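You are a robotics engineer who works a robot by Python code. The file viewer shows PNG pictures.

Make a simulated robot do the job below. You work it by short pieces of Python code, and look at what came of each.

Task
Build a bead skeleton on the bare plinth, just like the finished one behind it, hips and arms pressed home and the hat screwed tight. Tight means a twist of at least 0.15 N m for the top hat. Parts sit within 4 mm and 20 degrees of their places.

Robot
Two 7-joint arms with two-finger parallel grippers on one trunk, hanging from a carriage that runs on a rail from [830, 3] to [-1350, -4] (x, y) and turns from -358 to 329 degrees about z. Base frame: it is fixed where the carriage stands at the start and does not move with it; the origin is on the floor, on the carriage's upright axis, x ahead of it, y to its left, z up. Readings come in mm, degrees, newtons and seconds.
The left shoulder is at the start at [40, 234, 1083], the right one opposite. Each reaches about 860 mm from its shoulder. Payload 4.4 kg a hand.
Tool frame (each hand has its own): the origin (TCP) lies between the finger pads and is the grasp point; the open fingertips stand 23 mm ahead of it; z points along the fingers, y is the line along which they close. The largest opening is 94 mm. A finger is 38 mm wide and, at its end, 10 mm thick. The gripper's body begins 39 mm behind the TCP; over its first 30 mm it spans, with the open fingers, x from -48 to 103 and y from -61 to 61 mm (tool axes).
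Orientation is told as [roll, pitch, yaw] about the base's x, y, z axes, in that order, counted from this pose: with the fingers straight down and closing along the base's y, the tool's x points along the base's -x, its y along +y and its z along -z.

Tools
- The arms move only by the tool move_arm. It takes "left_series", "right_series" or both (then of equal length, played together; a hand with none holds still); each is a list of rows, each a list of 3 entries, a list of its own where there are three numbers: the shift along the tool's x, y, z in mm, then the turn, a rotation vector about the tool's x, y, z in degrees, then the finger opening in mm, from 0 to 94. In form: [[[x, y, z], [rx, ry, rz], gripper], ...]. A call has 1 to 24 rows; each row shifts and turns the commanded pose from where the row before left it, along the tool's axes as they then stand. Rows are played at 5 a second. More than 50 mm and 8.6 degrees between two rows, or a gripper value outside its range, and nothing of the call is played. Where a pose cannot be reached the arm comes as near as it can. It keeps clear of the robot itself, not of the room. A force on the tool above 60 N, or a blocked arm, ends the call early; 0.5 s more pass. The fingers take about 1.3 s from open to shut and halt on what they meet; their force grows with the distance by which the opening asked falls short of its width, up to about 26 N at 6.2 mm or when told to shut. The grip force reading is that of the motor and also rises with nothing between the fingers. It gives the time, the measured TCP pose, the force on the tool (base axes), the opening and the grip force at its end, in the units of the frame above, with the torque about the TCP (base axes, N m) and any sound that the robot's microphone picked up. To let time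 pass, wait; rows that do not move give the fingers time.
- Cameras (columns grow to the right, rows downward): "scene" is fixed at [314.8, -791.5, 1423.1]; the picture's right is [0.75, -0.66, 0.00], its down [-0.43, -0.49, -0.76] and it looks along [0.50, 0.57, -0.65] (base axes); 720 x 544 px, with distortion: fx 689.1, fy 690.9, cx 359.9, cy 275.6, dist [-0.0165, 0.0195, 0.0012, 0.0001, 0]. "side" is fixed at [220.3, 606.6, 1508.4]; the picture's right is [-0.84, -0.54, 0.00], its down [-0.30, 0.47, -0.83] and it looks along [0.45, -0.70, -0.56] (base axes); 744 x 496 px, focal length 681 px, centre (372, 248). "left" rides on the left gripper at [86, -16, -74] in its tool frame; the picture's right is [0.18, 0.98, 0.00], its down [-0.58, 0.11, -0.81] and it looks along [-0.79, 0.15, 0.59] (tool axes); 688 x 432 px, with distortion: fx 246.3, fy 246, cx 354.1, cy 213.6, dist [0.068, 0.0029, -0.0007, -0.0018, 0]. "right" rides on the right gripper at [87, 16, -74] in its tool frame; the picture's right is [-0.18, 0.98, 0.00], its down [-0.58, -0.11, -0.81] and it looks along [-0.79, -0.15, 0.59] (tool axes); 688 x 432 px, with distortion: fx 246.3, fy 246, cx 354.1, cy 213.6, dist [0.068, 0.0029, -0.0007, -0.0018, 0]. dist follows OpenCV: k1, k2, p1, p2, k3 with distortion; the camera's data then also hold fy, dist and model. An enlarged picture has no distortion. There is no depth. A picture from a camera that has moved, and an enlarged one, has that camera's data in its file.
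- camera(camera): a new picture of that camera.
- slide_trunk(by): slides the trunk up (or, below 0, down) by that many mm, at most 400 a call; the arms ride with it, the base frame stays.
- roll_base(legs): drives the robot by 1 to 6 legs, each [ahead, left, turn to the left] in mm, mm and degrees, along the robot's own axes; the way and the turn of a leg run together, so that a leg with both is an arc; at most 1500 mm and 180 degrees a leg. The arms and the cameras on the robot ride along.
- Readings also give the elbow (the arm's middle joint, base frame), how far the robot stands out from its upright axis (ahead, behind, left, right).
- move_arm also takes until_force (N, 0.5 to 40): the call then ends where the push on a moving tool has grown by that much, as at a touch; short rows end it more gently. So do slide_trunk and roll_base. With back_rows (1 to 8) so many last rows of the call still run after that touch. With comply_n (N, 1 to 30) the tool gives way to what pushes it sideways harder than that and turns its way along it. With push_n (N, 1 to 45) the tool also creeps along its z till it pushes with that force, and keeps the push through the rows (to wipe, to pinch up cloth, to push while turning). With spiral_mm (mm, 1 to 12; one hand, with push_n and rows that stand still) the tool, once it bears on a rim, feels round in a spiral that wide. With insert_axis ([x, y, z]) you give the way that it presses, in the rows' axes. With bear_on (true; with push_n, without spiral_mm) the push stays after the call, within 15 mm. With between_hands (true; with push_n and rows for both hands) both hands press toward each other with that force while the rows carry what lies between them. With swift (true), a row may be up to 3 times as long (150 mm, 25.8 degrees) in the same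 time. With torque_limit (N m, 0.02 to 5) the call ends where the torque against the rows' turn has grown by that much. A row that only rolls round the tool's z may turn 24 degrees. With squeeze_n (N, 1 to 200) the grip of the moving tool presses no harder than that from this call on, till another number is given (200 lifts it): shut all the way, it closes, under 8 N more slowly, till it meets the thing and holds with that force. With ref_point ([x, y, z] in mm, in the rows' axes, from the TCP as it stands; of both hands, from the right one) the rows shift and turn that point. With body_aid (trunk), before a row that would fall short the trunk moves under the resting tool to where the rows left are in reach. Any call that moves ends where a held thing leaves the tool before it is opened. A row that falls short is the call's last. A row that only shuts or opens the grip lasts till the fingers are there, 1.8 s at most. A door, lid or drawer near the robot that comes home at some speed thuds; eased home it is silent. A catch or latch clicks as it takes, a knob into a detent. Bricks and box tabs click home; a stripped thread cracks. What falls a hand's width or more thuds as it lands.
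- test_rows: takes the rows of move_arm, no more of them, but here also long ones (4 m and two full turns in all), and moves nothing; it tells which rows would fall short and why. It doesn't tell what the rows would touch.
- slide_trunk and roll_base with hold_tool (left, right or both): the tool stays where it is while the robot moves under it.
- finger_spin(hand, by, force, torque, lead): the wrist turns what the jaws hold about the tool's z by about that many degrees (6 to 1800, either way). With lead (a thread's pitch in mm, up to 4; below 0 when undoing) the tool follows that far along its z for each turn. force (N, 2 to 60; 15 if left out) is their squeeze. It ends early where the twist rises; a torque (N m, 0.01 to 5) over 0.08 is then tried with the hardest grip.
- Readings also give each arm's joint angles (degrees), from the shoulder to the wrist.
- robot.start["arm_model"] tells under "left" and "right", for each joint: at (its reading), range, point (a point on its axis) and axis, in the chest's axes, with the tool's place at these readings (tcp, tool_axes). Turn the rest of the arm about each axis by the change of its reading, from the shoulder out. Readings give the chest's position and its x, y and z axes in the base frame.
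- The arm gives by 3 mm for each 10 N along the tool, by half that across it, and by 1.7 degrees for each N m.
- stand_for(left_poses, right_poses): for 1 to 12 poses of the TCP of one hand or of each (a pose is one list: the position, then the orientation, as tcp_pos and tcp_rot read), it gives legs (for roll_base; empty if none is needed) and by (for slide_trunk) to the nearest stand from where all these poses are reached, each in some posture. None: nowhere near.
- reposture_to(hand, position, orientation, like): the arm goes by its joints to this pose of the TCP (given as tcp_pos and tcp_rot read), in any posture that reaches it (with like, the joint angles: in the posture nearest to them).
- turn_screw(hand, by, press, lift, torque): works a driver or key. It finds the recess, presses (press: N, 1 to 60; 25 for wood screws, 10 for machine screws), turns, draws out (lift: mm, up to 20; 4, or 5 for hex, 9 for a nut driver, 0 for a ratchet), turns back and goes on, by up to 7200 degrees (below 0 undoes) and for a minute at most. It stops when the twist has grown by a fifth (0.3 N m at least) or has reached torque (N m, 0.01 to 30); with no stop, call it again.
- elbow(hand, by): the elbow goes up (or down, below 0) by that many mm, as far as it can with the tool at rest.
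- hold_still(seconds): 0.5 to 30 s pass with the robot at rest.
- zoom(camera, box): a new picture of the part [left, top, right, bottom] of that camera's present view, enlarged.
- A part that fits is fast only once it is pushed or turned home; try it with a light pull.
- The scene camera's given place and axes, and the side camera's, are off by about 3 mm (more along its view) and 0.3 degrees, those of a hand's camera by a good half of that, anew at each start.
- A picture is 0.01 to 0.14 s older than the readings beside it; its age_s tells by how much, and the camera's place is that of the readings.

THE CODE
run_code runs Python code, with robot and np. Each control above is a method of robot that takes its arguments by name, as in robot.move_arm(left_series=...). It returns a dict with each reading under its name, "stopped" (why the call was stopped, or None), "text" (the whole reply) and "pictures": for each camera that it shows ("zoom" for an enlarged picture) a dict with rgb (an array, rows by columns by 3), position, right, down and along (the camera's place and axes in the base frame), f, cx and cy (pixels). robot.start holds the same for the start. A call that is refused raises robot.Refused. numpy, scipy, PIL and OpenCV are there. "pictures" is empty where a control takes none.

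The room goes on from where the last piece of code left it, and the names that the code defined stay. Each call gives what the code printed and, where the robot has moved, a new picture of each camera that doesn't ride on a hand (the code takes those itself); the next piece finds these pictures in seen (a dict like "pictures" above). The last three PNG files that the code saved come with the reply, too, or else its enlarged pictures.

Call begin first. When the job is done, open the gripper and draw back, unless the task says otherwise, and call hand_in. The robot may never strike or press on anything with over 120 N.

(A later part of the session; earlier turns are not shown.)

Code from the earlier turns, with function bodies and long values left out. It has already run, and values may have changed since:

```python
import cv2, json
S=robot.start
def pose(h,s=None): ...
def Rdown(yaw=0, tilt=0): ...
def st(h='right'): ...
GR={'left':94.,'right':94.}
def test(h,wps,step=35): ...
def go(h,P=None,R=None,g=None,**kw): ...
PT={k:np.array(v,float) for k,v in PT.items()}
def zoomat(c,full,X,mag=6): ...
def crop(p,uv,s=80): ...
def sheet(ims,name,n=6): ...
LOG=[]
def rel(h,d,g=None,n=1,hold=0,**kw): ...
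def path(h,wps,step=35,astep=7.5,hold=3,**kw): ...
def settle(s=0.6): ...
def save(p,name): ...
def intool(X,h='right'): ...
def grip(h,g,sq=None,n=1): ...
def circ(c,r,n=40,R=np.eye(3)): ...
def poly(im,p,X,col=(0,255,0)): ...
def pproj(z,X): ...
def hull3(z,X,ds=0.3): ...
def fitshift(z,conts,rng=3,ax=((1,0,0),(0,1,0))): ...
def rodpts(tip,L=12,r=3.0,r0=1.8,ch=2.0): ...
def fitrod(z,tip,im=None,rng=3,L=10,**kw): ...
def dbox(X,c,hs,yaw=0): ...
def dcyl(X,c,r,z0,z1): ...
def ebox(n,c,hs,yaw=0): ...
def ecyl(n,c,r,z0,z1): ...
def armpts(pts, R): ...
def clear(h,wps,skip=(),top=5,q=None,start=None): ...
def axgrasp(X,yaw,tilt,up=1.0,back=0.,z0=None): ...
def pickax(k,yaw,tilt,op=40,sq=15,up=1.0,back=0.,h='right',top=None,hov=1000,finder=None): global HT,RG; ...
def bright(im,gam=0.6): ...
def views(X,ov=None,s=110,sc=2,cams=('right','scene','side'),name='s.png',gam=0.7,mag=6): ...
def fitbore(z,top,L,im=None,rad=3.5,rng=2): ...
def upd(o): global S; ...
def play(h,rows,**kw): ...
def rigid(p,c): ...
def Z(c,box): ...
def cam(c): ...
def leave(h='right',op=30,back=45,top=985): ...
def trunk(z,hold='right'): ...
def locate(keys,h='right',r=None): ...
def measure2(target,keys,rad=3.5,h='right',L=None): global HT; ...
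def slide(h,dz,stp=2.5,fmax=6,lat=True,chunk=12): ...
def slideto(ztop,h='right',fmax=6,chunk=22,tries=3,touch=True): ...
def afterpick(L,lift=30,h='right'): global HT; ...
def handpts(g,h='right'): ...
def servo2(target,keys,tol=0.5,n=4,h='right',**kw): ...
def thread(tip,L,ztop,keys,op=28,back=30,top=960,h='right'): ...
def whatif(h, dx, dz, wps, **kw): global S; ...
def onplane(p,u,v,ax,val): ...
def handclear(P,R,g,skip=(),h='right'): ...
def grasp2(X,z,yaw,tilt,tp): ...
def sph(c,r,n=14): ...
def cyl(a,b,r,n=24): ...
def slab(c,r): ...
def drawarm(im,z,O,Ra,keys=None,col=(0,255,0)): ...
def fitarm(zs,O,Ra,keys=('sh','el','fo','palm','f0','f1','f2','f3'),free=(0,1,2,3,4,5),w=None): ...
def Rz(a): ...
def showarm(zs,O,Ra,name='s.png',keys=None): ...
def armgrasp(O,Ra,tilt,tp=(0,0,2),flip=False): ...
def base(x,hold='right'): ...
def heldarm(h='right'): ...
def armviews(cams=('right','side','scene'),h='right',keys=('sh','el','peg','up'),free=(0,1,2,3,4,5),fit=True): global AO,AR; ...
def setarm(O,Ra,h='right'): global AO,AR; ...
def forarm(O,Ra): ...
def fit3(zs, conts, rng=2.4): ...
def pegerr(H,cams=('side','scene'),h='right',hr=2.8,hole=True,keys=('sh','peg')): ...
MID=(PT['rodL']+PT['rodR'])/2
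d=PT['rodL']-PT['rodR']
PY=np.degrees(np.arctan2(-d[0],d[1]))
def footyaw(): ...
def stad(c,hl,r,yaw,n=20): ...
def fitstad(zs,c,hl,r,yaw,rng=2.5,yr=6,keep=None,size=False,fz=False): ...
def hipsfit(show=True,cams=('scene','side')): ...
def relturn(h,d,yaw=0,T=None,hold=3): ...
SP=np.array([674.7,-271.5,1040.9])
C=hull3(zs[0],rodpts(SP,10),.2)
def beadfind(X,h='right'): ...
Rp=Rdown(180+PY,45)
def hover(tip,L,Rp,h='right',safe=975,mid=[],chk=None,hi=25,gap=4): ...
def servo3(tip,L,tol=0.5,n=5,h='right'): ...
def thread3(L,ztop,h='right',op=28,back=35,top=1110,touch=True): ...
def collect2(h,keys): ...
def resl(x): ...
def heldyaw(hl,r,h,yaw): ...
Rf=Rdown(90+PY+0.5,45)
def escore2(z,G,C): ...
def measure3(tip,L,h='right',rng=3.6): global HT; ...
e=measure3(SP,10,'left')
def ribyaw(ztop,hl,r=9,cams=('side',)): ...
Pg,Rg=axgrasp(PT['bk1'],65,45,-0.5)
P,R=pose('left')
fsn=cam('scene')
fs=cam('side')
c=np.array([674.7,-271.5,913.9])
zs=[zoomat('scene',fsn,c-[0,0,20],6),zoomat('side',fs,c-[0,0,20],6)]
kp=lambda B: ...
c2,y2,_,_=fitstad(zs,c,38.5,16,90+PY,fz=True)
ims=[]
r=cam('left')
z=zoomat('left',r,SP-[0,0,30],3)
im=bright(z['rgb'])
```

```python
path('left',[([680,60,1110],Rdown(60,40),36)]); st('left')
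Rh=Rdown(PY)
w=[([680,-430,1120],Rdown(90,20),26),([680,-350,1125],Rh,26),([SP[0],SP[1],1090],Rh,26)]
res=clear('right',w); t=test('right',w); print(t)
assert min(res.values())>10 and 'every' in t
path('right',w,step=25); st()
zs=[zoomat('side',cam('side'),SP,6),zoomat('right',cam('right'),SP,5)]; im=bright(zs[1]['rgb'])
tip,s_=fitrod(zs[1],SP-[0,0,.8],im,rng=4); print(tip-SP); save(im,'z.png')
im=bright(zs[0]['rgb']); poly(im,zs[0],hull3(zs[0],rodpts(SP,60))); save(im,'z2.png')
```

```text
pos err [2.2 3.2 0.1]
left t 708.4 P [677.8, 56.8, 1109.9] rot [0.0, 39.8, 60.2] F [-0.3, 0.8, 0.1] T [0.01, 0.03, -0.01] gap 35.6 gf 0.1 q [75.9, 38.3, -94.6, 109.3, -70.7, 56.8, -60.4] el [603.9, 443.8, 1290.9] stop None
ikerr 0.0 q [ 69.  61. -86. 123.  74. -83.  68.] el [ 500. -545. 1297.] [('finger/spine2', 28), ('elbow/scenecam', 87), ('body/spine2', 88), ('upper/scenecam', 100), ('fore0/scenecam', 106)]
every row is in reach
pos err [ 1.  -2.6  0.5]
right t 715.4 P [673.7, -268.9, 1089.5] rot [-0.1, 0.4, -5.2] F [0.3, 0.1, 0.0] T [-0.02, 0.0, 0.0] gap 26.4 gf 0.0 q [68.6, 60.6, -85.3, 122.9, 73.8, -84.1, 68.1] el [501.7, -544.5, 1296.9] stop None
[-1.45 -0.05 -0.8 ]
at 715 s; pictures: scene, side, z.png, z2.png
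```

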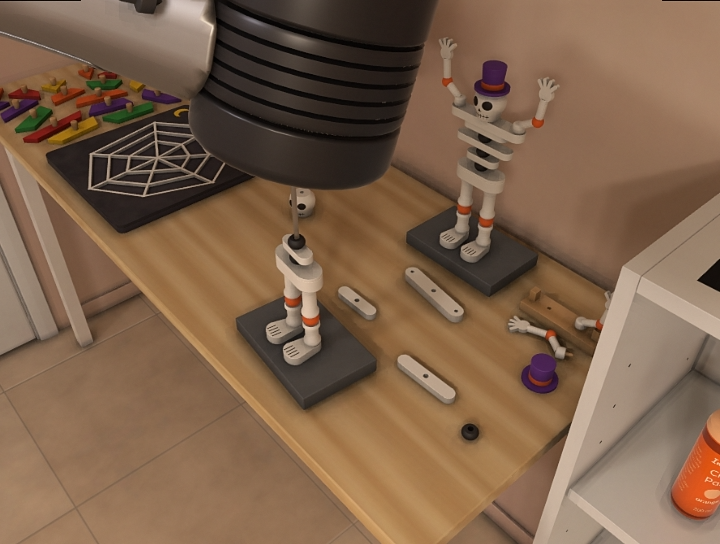

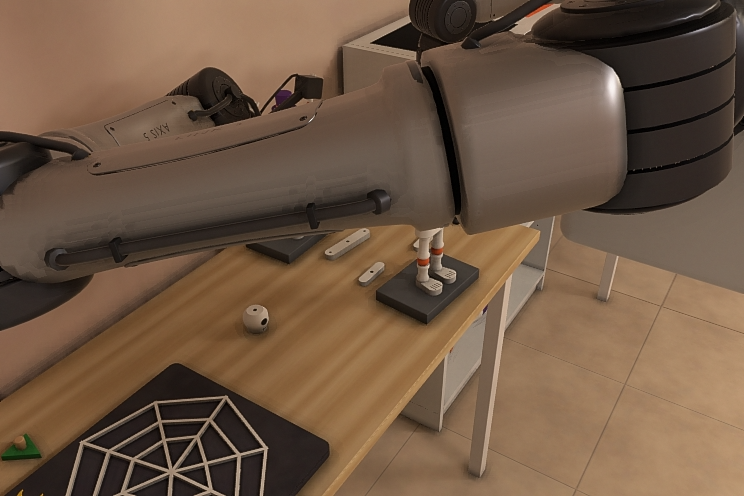

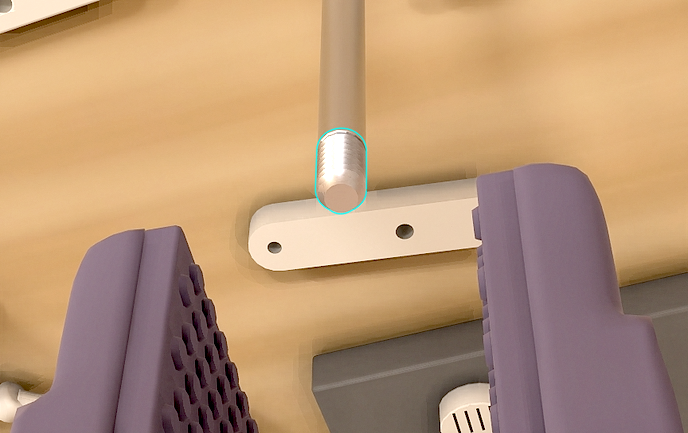

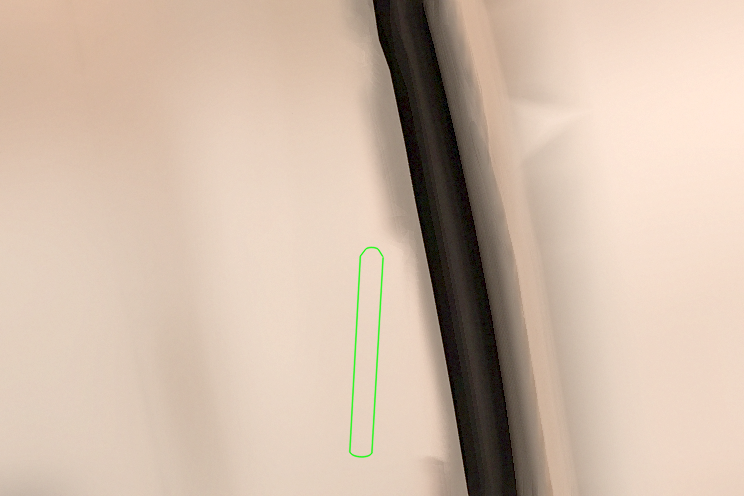

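```python
w=[([600,330,1060],Rdown(50,25),36),([470,470,1030],Rdown(40,15),36)]
res=clear('left',w); t=test('left',w); print(t)
assert min(res.values())>25 and 'every' in t
path('left',w); st('left')
Pg=np.array([tip[0],tip[1],1008.])
go('right',Pg+[0,0,25],Rh,step=10)
z=zoomat('right',cam('right'),[SP[0],SP[1],990],4); C=hull3(z,np.vstack([circ([SP[0],SP[1],975],3),circ([SP[0],SP[1],1000],3)]),.3); d,_=fitshift(z,[(C,(C[:,2]>976)&(C[:,2]<999),1)],3,ax=([0,1,0],[0,0,1e-6])); print(d)
Pg[1]=SP[1]+d[1]; go('right',Pg,Rh,step=3,until_force=4); settle(); st()
grip('right',0,200,3); st()
HT=intool([SP[0],SP[1],913.1]); e,ey=hipsfit(); print('hips top z',MID[2]-e[2])
for i in range(6):
    rel('right',[0,0,1.0],hold=3); print(S['right_tcp_pos'],S['right_wrist_force'])
    if S['right_wrist_force'][2]<-3.5: break
e,ey=hipsfit(); print('hips top z',MID[2]-e[2])
```

```text
ikerr 0.3 q [  69.  101. -108.  126.  -96.   63. -117.] el [ 258.  608. 1375.] [('elbow/sidecam', 24), ('upper/sidecam', 45), ('fore0/sidecam', 51), ('fore/sidecam', 157), ('finger/web', 248)]
every row is in reach
Traceback (most recent call last):
  File "code112", line 4, in <module>
    assert min(res.values())>25 and 'every' in t
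           ^^^^^^^^^^^^^^^^^^^^^^^^^^^^^^^^^^^^^
AssertionError
at 715 s; pictures: scene, side
```

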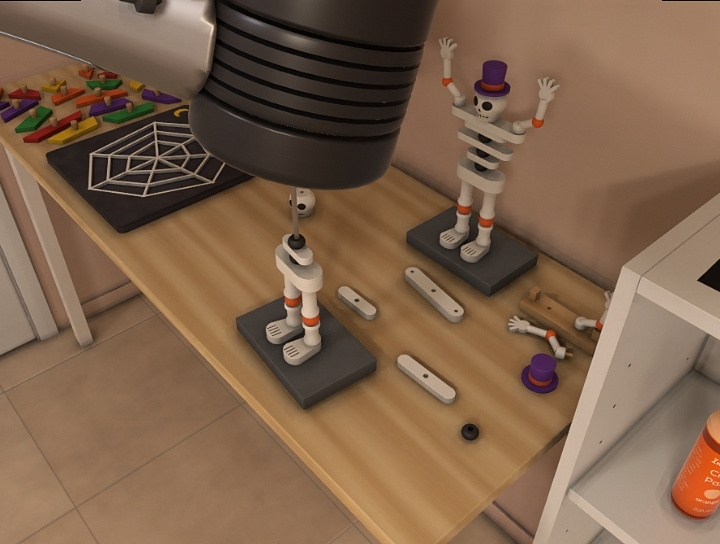

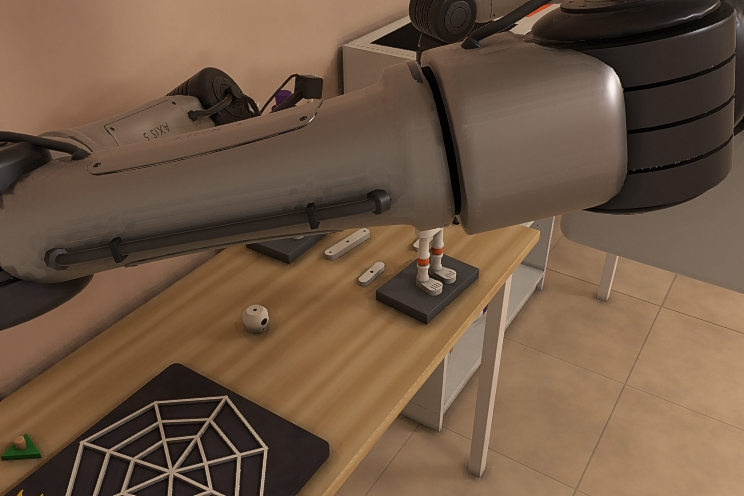

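```python
import inspect
print(S.keys())
st('right'); st('left')
```

```text
dict_keys(['stopped', 'text', 'time', 'left_tcp_pos', 'left_tcp_rot', 'left_wrist_force', 'left_mean force', 'left_torque', 'left_finger_gap', 'left_grasp_force', 'left_joint angles', 'left_elbow', 'right_tcp_pos', 'right_tcp_rot', 'right_wrist_force', 'right_mean force', 'right_torque', 'right_finger_gap', 'right_grasp_force', 'right_joint angles', 'right_elbow', "right joints allow a turn about the tool's z of", 'trunk travel left (down, up)', 'robot x, y, heading', 'stands out', 'chest position', 'chest axes', 'pictures'])
right t 715.4 P [673.7, -268.9, 1089.5] rot [-0.1, 0.4, -5.2] F [0.3, 0.1, 0.0] T [-0.02, 0.0, 0.0] gap 26.4 gf 0.0 q [68.6, 60.6, -85.3, 122.9, 73.8, -84.1, 68.1] el [501.7, -544.5, 1296.9] stop None
left t 715.4 P [678.1, 56.6, 1110.0] rot [0.0, 39.8, 60.2] F [0.2, 0.1, 0.7] T [0.0, 0.0, -0.02] gap 35.6 gf 0.2 q [75.9, 38.3, -94.6, 109.3, -70.6, 56.9, -60.4] el [604.0, 444.4, 1291.7] stop None
at 715 s; pictures: none, as the robot has not moved
```

```python
cs={c:cam(c) for c in ['scene','side','left','right']}
save(cs['scene']['rgb'],'a.png'); save(cs['side']['rgb'],'b.png'); save(cs['right']['rgb'],'c.png')
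```

```text
at 715 s; pictures: a.png, b.png, c.png
```

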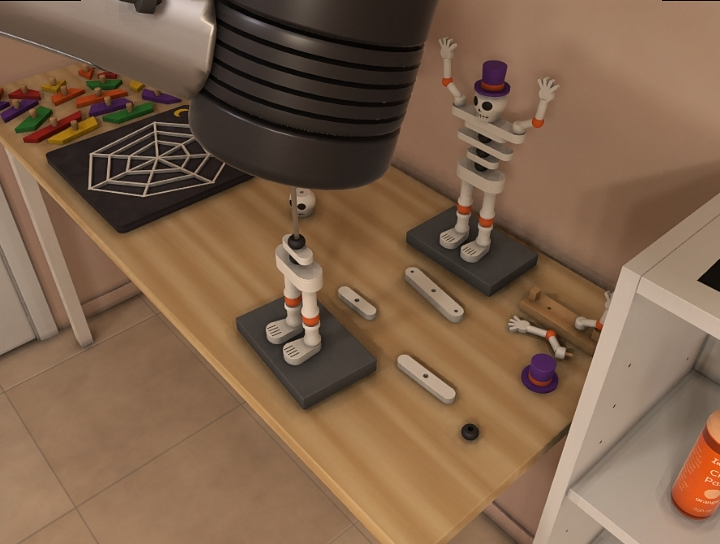

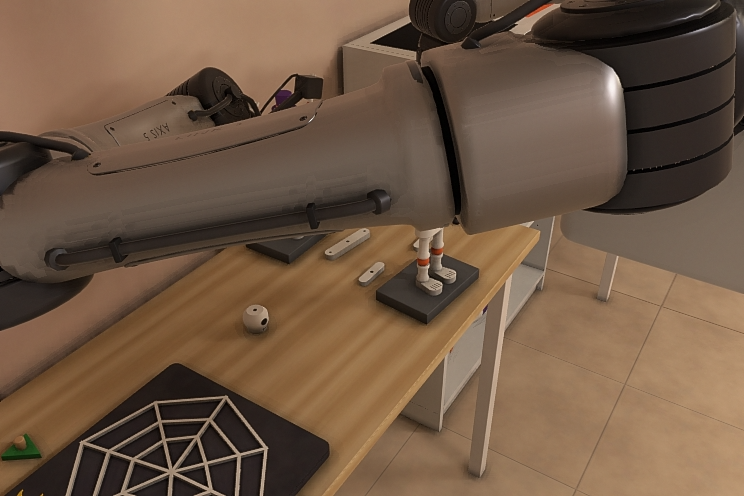

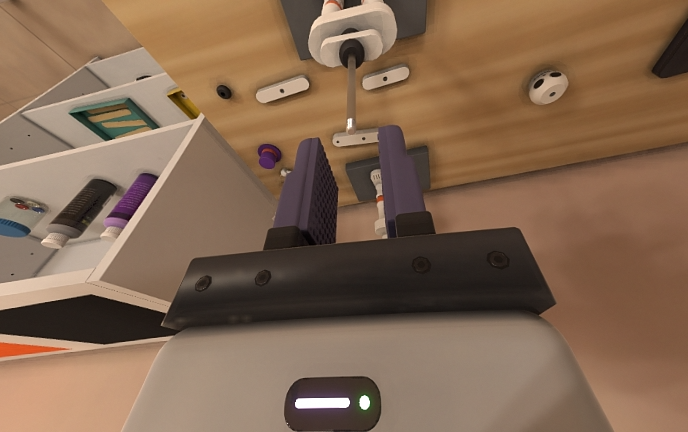

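```python
print(SP,tip,MID,PY,Rh, GR)
PL,RL=pose('left')
for w in ([([560,300,1050],Rdown(60,40),None)],[([560,330,1000],Rdown(60,30),None)],[([520,300,980],Rdown(60,30),None)],[([600,350,1000],Rdown(60,40),None)]):
    r=clear('left',w)
```

```text
[ 674.7 -271.5 1041.4] [ 673.25 -271.55 1040.6 ] [ 674.57 -271.72  907.48] -5.38672290603721 [[-1.    0.09  0.  ]
 [ 0.09  1.    0.  ]
 [ 0.    0.   -1.  ]] {'left': 36.0, 'right': 26.0}
ikerr 0.3 q [ 66.  77. -99. 121. -68.  59. -92.] el [ 400.  593. 1319.] [('elbow/sidecam', 156), ('upper/sidecam', 161), ('fore0/sidecam', 174), ('finger/web', 246), ('finger/table', 260)]
ikerr 0.3 q [  66.   77. -105.  119.  -81.   55.  -90.] el [ 401.  593. 1315.] [('elbow/sidecam', 162), ('upper/sidecam', 165), ('fore0/sidecam', 178), ('finger/web', 197), ('finger/table', 210)]
ikerr 0.3 q [  63.   75. -109.  124.  -90.   48.  -82.] el [ 403.  590. 1305.] [('upper/sidecam', 173), ('elbow/sidecam', 173), ('fore0/sidecam', 187), ('finger/web', 191), ('finger/table', 192)]
ikerr 0.3 q [  62.   73.  -98.  106.  -63.   62. -106.] el [ 417.  585. 1301.] [('elbow/sidecam', 183), ('upper/sidecam', 183), ('finger/web', 192), ('fore0/sidecam', 200), ('finger/table', 210)]
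at 715 s; pictures: none, as the robot has not moved
```

```python
w=[([600,350,1020],Rdown(60,40),None)]
print(test('left',w)); path('left',w); st('left'); st('right')
zs=views([SP[0],SP[1],930],cams=('right','scene','side'),s=200,sc=1.5)
```

```text
every row is in reach
pos err [-1.6 -2.2  3.5]
left t 718.1 P [601.6, 352.2, 1016.5] rot [-0.1, 39.9, 60.1] F [0.5, 0.1, -0.3] T [0.01, 0.03, 0.02] gap 35.6 gf 0.1 q [62.9, 74.8, -96.6, 107.0, -62.9, 63.9, -104.5] el [411.2, 588.9, 1306.2] stop None
right t 718.1 P [673.6, -269.1, 1089.5] rot [-0.1, 0.4, -5.2] F [0.4, 0.2, -0.4] T [0.0, -0.01, -0.01] gap 26.4 gf 0.1 q [68.7, 60.7, -85.2, 122.9, 74.0, -84.2, 68.1] el [499.8, -544.9, 1294.2] stop None
at 718 s; pictures: scene, side, s.png
```

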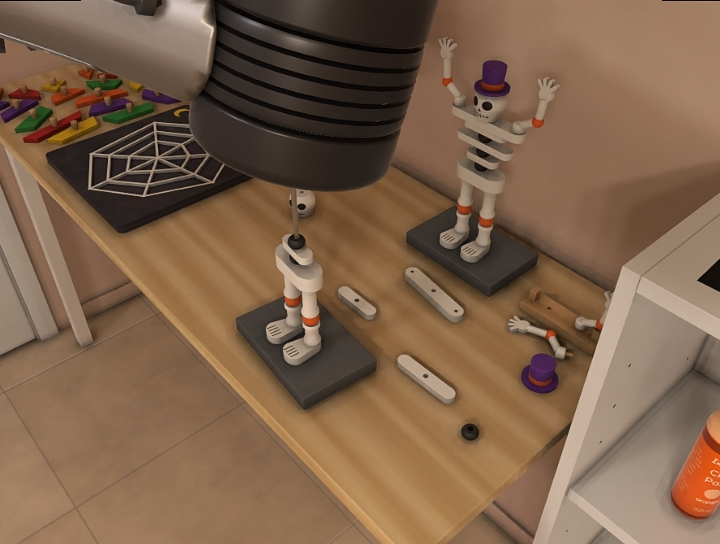

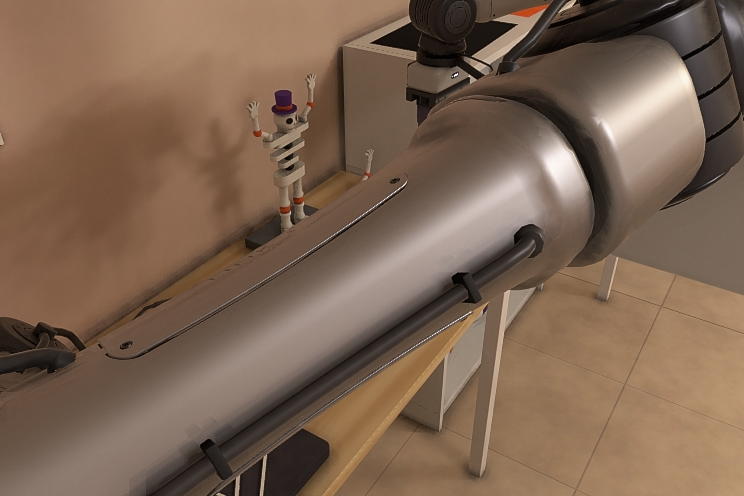

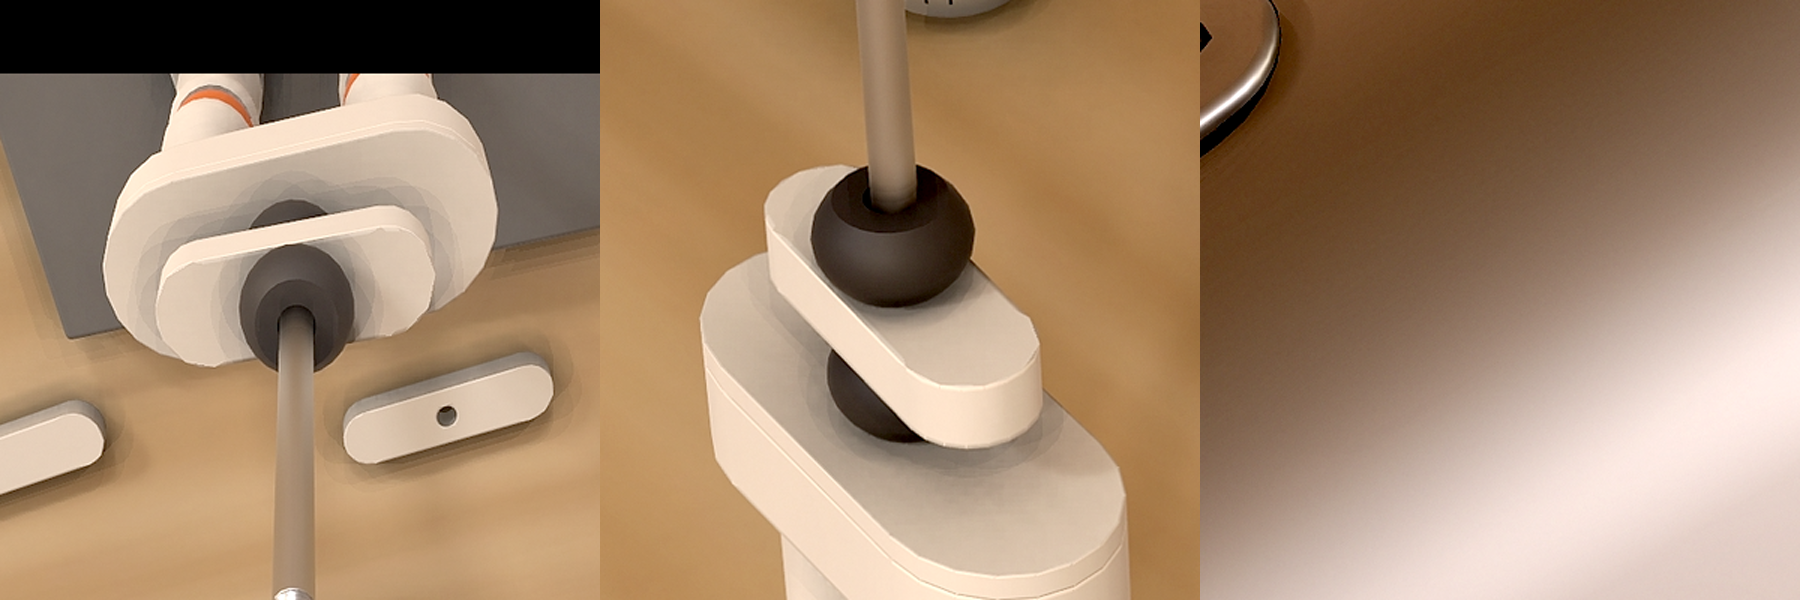

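```python
Pg=np.array([tip[0],tip[1],1008.])
for dz in (0,-100,-150):
    print(dz); r=whatif('right',0,dz,[(Pg,Rh,None)],skip=('spine2',)); r=whatif('left',0,dz,[(pose('left')[0]+[0,0,1],None,None)])
```

```text
0
ikerr 0.0 q [ 61.  58. -89. 117.  65. -76.  67.] el [ 499. -535. 1261.] [('body/spine2', 6), ('finger/stack2', 37), ('finger/stack', 49), ('cam/spine2', 68), ('finger/hips2', 71)]
ikerr 0.0 q [  63.   75.  -97.  107.  -63.   64. -104.] el [ 410.  589. 1307.] [('elbow/sidecam', 172), ('upper/sidecam', 176), ('fore0/sidecam', 191), ('finger/web', 209), ('finger/table', 227)]
-100
ikerr 0.0 q [ 70.  62. -84. 124.  76. -86.  68.] el [ 497. -548. 1202.] [('body/spine2', 6), ('finger/stack2', 37), ('finger/stack', 49), ('cam/spine2', 68), ('finger/hips2', 71)]
ikerr 0.0 q [ 72.  81. -91. 115. -60.  74. -96.] el [ 382.  600. 1239.] [('elbow/sidecam', 197), ('finger/web', 209), ('upper/sidecam', 218), ('finger/table', 227), ('fore0/sidecam', 228)]
-150
ikerr 0.0 q [ 75.  62. -81. 126.  82. -91.  69.] el [ 499. -550. 1171.] [('body/spine2', 6), ('finger/stack2', 37), ('finger/stack', 49), ('cam/spine2', 68), ('finger/hips2', 71)]
ikerr 0.0 q [ 76.  83. -88. 118. -57.  79. -92.] el [ 373.  603. 1201.] [('finger/web', 209), ('elbow/sidecam', 222), ('finger/table', 227), ('body/web', 247), ('upper/sidecam', 249)]
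at 718 s; pictures: none, as the robot has not moved
```

```python
trunk(1230,hold='both'); st('right'); st('left')
zs=views([SP[0],SP[1],900],cams=('right','scene','side'),s=200,sc=1.5)
```

```text
chest [261.6, -0.9, 1233.4]
right t 721.3 P [673.8, -269.9, 1090.8] rot [-0.1, 0.4, -5.2] F [-0.5, 1.5, 0.6] T [0.0, -0.02, 0.0] gap 26.4 gf 0.1 q [82.5, 61.8, -77.7, 126.3, 90.8, -96.8, 69.7] el [507.7, -548.6, 1217.8] stop None
left t 721.3 P [602.8, 353.0, 1017.5] rot [0.0, 40.5, 59.8] F [-0.9, -0.1, 0.2] T [0.03, 0.0, 0.04] gap 35.6 gf 0.0 q [76.3, 82.1, -91.0, 116.8, -57.0, 77.5, -94.1] el [378.3, 600.2, 1214.5] stop None
at 721 s; pictures: scene, side, s.png
```

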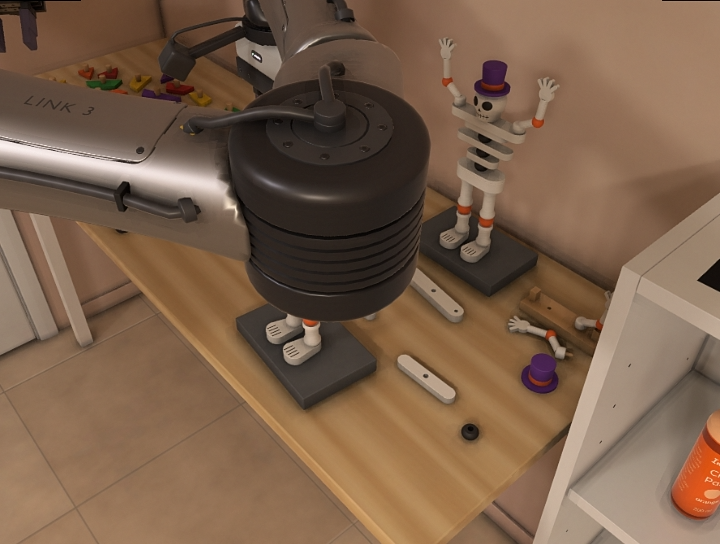

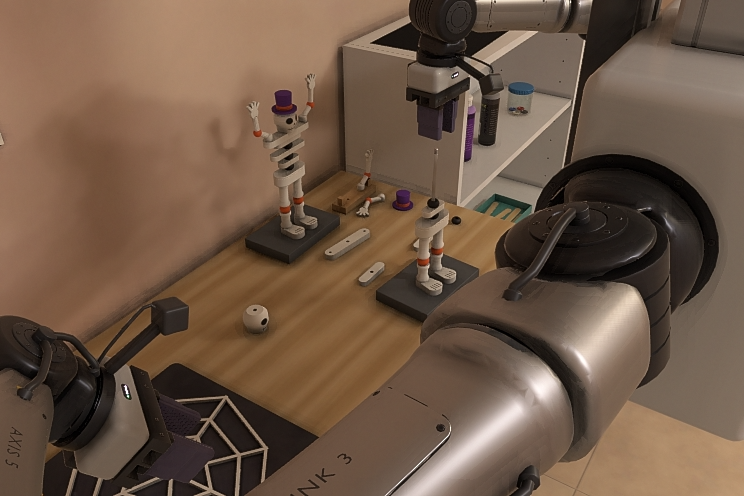

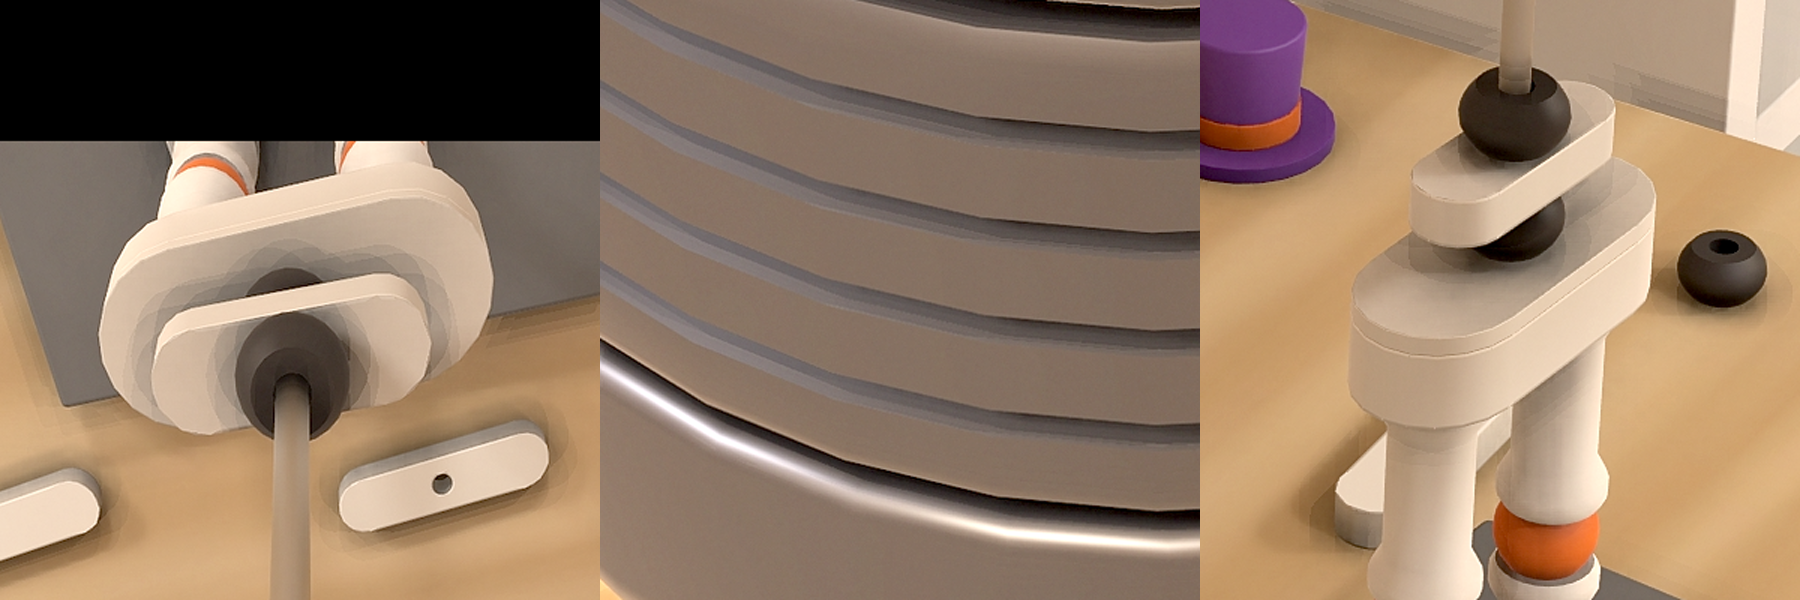

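```python
def spinetip(guess,h='right',cams=None):
    cams=cams or (h,'side')
    zs=[zoomat(c,cam(c),guess,6 if c in('side','scene') else 4) for c in cams]; conts=[]
    for z in zs:
        C=hull3(z,rodpts(guess,10),0.2); k1=C[:,2]>guess[2]-2.2; k2=(C[:,2]<=guess[2]-2.2)&(C[:,2]>guess[2]-9.8)
        conts.append([(C,k1,1),(C,k2,1)])
    d=fit3(zs,conts,3.2); ims=[]
    for z,c in zip(zs,conts):
        im=bright(z['rgb']); poly(im,z,c[0][0]+d,(0,255,255)); ims.append(cv2.resize(crop({'rgb':im},pproj(z,guess),80),None,fx=3,fy=3))
    sheet(ims,'t.png'); print('tip',guess+d,'in tool',intool(guess+d,h)); return guess+d
go('right',[tip[0],tip[1],1072],Rh,step=8); st('right')
t1=spinetip(tip)
```

```text
right t 722.5 P [673.5, -272.9, 1071.7] rot [0.2, -0.4, -5.6] F [0.3, 0.9, -0.3] T [0.01, 0.01, 0.02] gap 26.4 gf 0.0 q [80.4, 62.4, -78.6, 126.8, 87.9, -94.7, 69.7] el [503.4, -551.1, 1205.9] stop None
tip [ 675.45 -274.05 1039.1 ] in tool [-1.83 -1.07 32.61]
at 723 s; pictures: scene, side, t.png
```

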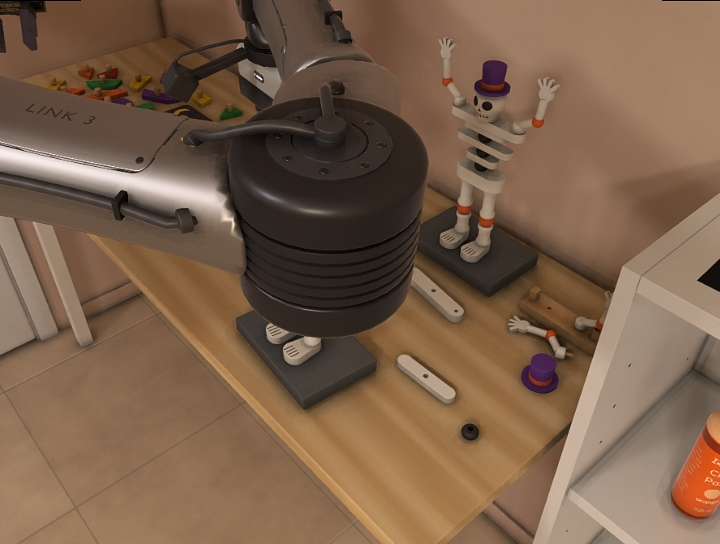

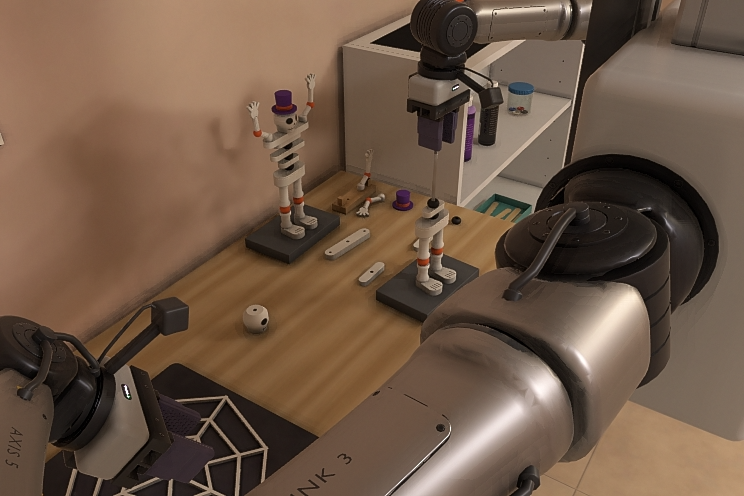

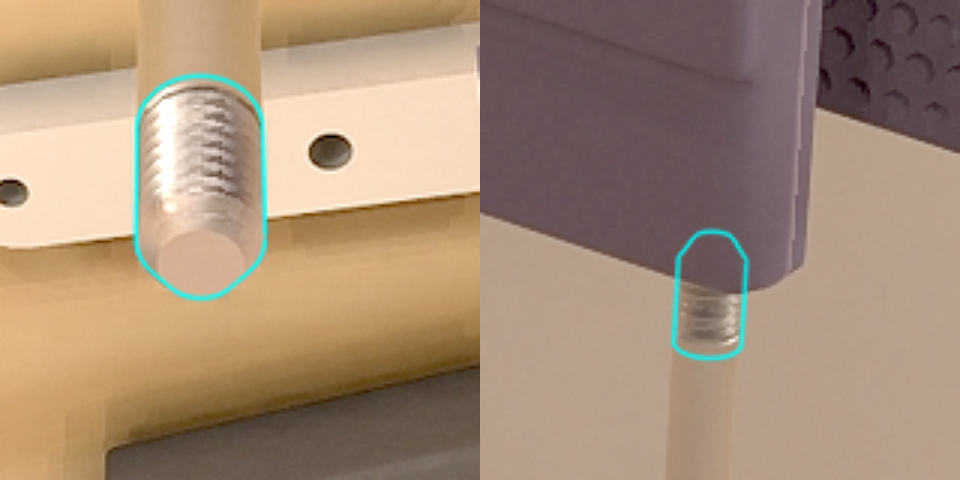

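```python
def tipoff(guess,h='right'):
    z=zoomat(h,cam(h),guess,4); im=bright(z['rgb']); t,s=fitrod(z,guess,im,4); save(cv2.resize(crop({'rgb':im},pproj(z,t),100),None,fx=3,fy=3),'t.png'); print('tip',t,s,'tool',intool(t,h)); return t
t1=tipoff(tip)
go('right',[t1[0],t1[1],1050],Rh,step=6); st('right')
t2=tipoff(t1)
```

```text
tip [ 674.1  -273.65 1040.6 ] 0.7045264529750975 tool [-0.45 -0.8  31.1 ]
right t 724.0 P [673.0, -273.0, 1050.0] rot [-0.3, -0.1, -5.6] F [0.1, -0.4, -0.2] T [-0.03, -0.01, 0.0] gap 26.4 gf 0.0 q [78.0, 62.3, -79.8, 126.4, 85.2, -93.2, 69.3] el [501.6, -547.8, 1199.0] stop None
tip [ 673.55 -272.9  1040.6 ] 0.8146253943772898 tool [-0.52  0.2   9.4 ]
at 724 s; pictures: scene, side, t.png
```

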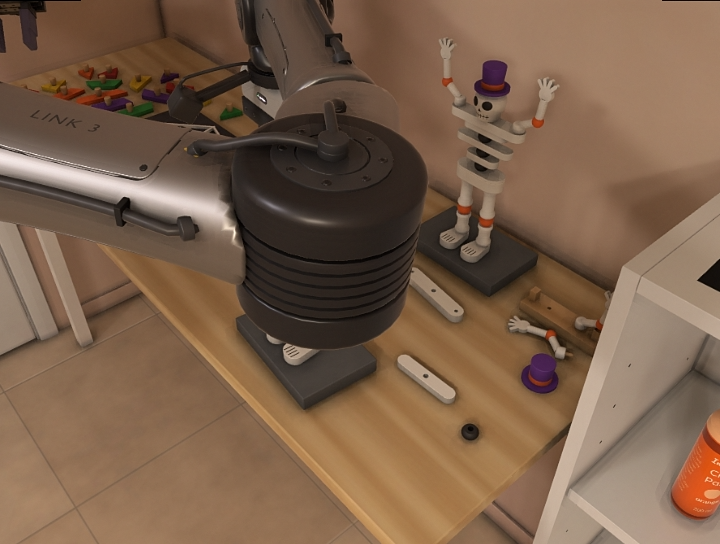

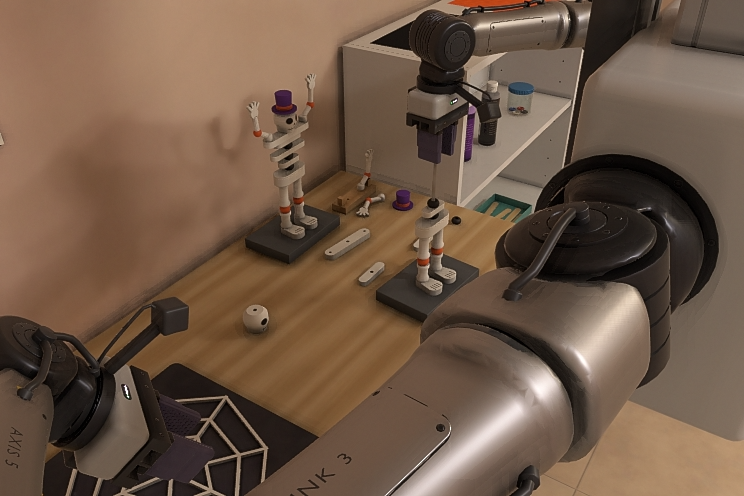

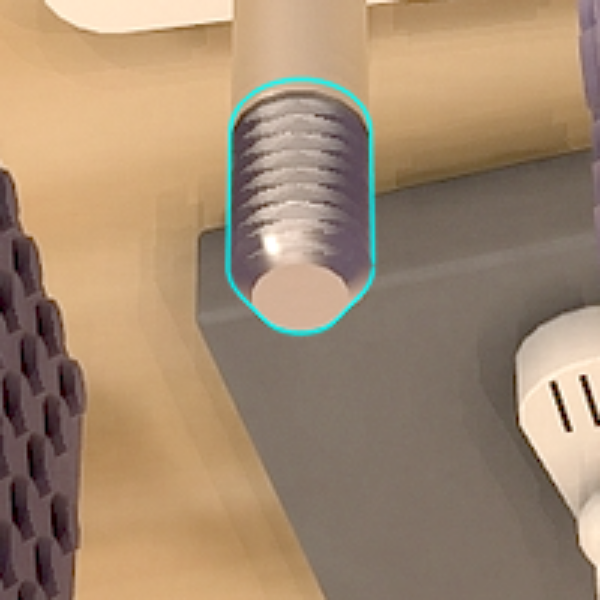

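```python
P,R=pose('right')
go('right',[P[0]+0.8,P[1],1010],Rh,step=4,until_force=4); settle(); st('right')
if not S['stopped']:
    grip('right',12,None,2); 
    z=zoomat('right',cam('right'),pose('right')[0]-[0,0,15],2); im=bright(z['rgb']); P,R=pose('right')
    poly(im,z,np.array([P+R@[0,0,-20],P+R@[0,0,60]]),(0,255,255)); save(im,'t.png'); st('right')
```

```text
right t 727.2 P [675.0, -272.9, 1011.4] rot [0.0, 0.4, -5.1] F [0.0, -0.7, 0.1] T [0.02, -0.03, 0.01] gap 26.4 gf 0.1 q [73.7, 61.9, -81.8, 125.0, 80.6, -89.4, 67.9] el [499.7, -547.0, 1181.2] stop None
right t 728.8 P [675.0, -272.8, 1011.4] rot [0.1, 0.4, -5.1] F [-0.4, 0.6, -0.3] T [0.03, 0.01, 0.02] gap 12.0 gf 0.0 q [73.7, 61.9, -81.8, 125.0, 80.6, -89.4, 67.9] el [499.7, -547.0, 1181.2] stop None
at 729 s; pictures: scene, side, t.png
```

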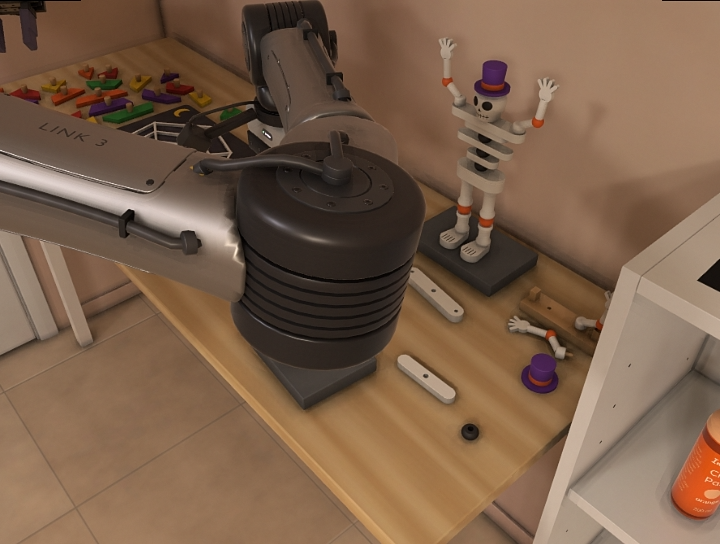

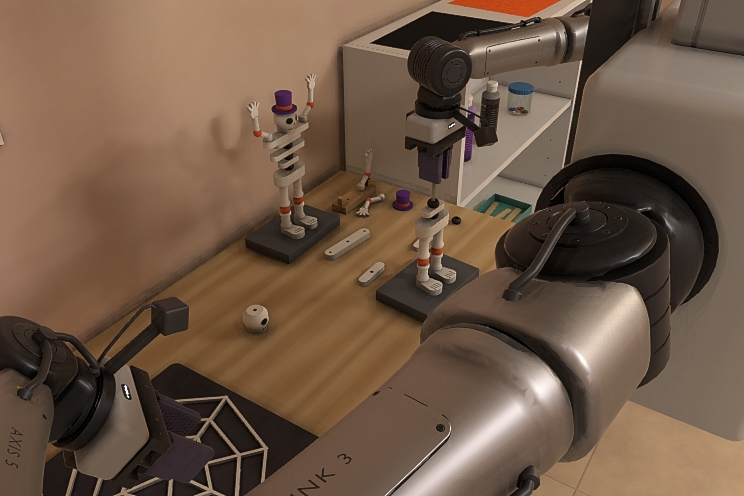

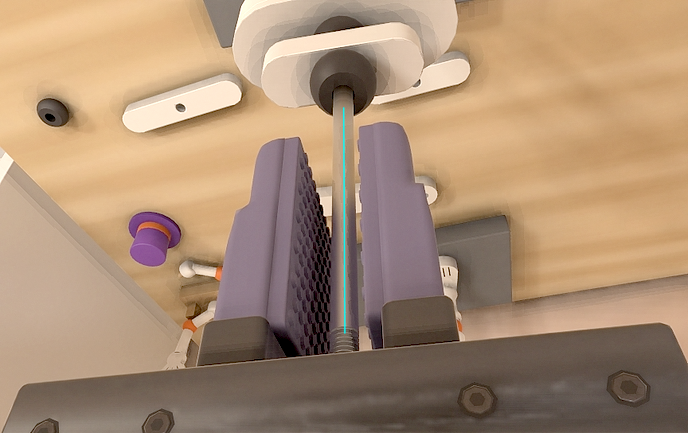

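```python
def mf(h='right',s=1.0):
    settle(s); print(h,'P',S[h+'_tcp_pos'],'meanF',S[h+'_mean force'],'T',S[h+'_torque'],'gap',S[h+'_finger_gap'],'gf',S[h+'_grasp_force']); return np.array(S[h+'_mean force'],float)
def hipz(cams=('side',),show=True):
    c=np.array([MID[0],MID[1],914.0]); zs=[zoomat(k,cam(k),c,6) for k in cams]; best=None
    z=zs[0]; C=stad(c,38.5,16,90+PY); C=np.vstack([np.linspace(a,b,max(2,int(np.linalg.norm(b-a)/.5)),endpoint=False) for a,b in zip(C[:-1],C[1:])])
    d,s=fitshift(z,[(C,None,1)],4,ax=((0,0,1),(1,0,0)))
    im=bright(z['rgb'],.9); poly(im,z,C+d); save(cv2.resize(crop({'rgb':im},pproj(z,c),170),None,fx=2,fy=2),'h.png'); print('hips top',c+d,s); return c+d
F0=mf(); hipz()
grip('right',0,200,3); F1=mf(); hipz()
```

```text
right P [675.0, -272.8, 1011.4] meanF [0.05, 0.16, 0.05] T [0.0, 0.01, -0.02] gap 12.0 gf 0.0
hips top [ 674.62 -271.72  912.95] 0.2833673089501823
  >> heard: snap
right P [675.6, -272.7, 1010.6] meanF [-0.56, 0.7, 2.72] T [-0.04, 0.01, -0.02] gap 5.2 gf 25.7
hips top [ 674.67 -271.72  913.7 ] 0.28386502136218134
at 732 s; pictures: scene, side, h.png
```

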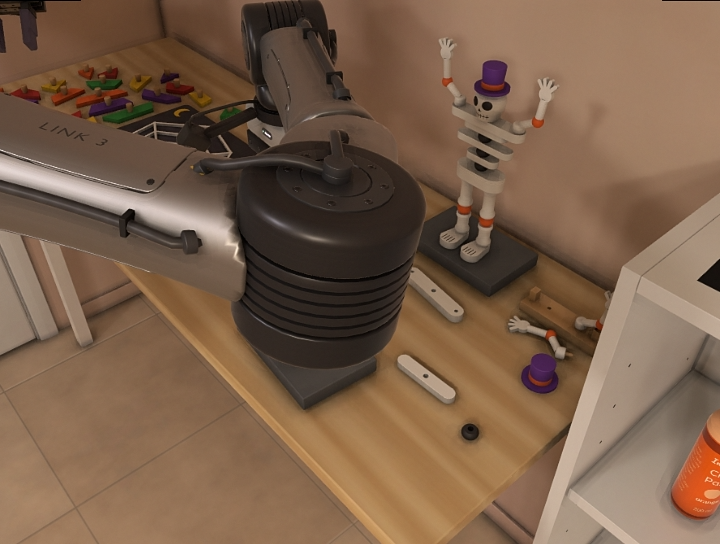

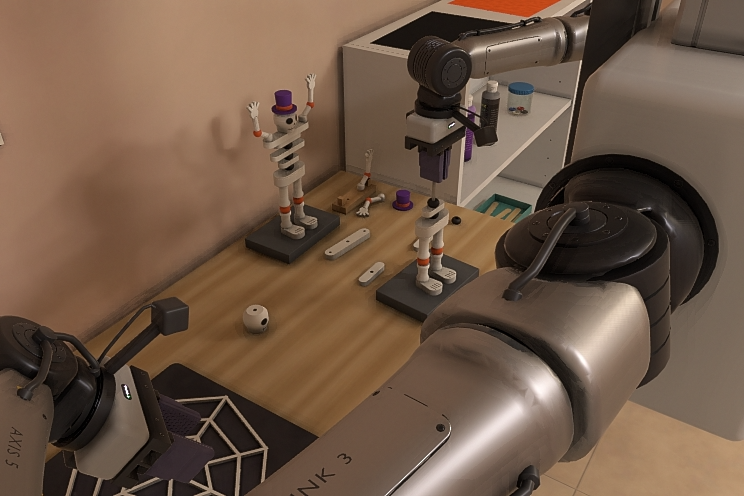

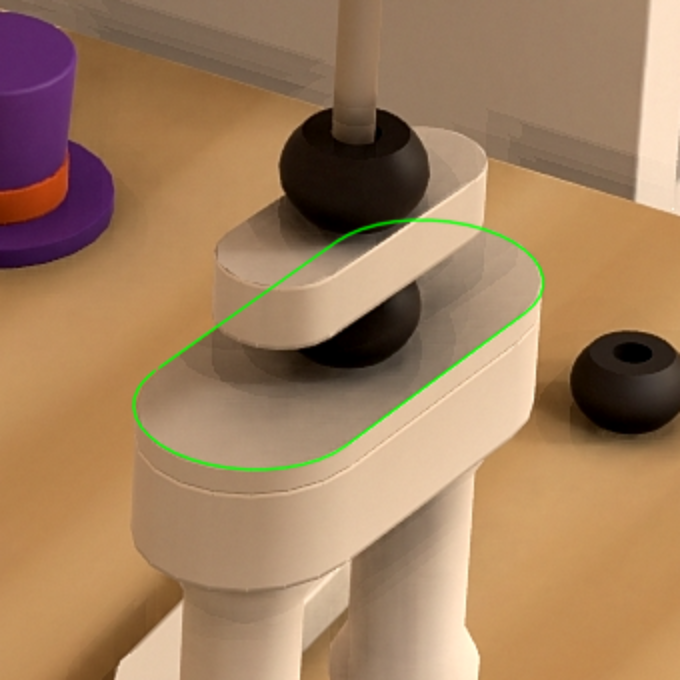

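```python
rel('right',[0,0,-1.5],n=2,hold=1); F=mf(); hipz()
for i in range(8):
    v=np.clip(F[:2]*0.2,-.4,.4) if np.linalg.norm(F[:2])>1.0 else [0,0]
    rel('right',[v[0],v[1],0.8],n=1,hold=1); F=mf(s=0.6)
    if F[2]<-2.5: break
hipz()
```

```text
right P [675.6, -272.7, 1010.6] meanF [-1.03, 0.36, 4.98] T [0.01, 0.07, 0.03] gap 5.2 gf 26.3
hips top [ 674.62 -271.72  913.8 ] 0.2817307088870621
right P [675.6, -272.7, 1010.6] meanF [-1.21, 0.16, 4.67] T [-0.01, 0.03, 0.0] gap 5.2 gf 26.0
right P [675.6, -272.8, 1010.6] meanF [1.03, 2.21, 2.9] T [-0.07, 0.0, 0.02] gap 5.2 gf 26.1
right P [675.5, -272.7, 1010.6] meanF [2.36, -1.24, -0.17] T [-0.01, 0.04, -0.01] gap 5.2 gf 26.2
right P [675.6, -272.7, 1010.6] meanF [1.27, -0.05, -3.15] T [-0.01, 0.01, 0.01] gap 5.2 gf 25.7
hips top [ 674.62 -271.72  913.75] 0.2841217392219892
at 738 s; pictures: scene, side, h.png
```

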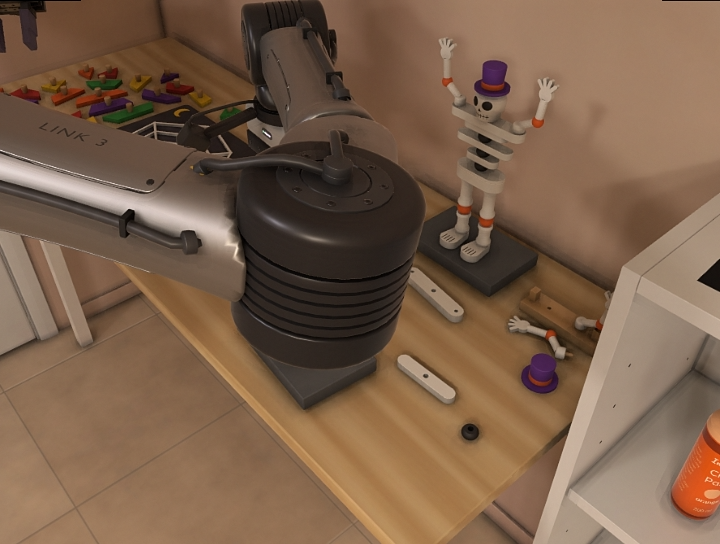

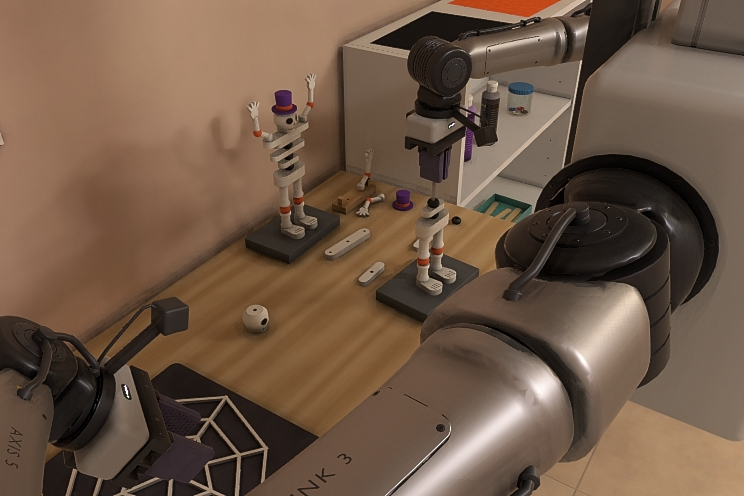

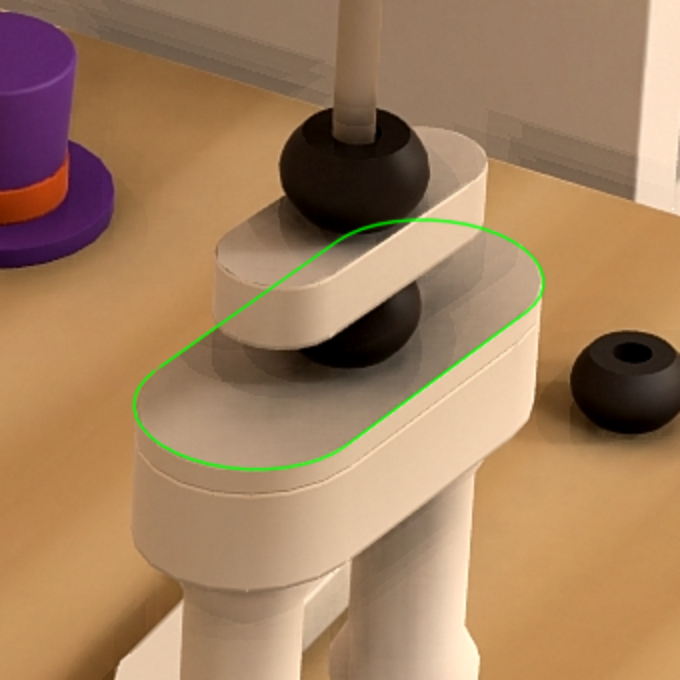

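```python
rel('right',[0.2,0,-0.9],hold=1); F=mf()
grip('right',30,None,2); F=mf()
assert S['right_finger_gap']>25
P,R=pose('right'); go('right',[P[0],P[1],1080],None,step=8); st('right'); hipz()
t1=tipoff(SP)
c_,y_=ribyaw(936,25)
```

```text
right P [675.6, -272.7, 1010.6] meanF [-0.01, -0.26, -0.09] T [-0.01, -0.01, 0.01] gap 5.2 gf 26.1
right P [675.6, -272.7, 1010.6] meanF [0.1, 0.15, 0.11] T [-0.02, 0.02, 0.04] gap 30.3 gf 0.1
right t 744.3 P [673.7, -272.5, 1079.6] rot [-0.1, 0.4, -5.1] F [-0.8, -0.6, 0.4] T [0.0, 0.01, 0.02] gap 30.3 gf 0.2 q [80.0, 62.0, -76.6, 126.2, 89.3, -96.6, 68.9] el [506.0, -550.8, 1206.5] stop None
hips top [ 674.62 -271.72  913.75] 0.28129765852864735
tip [ 672.65 -272.5  1041.4 ] 0.7167489466582144 tool [ 0.78 -0.03 38.21]
centre off [-0.62 -1.51  0.  ] yaw off -0.9703016814162702
at 744 s; pictures: scene, side, h.png, t.png, s.png
```

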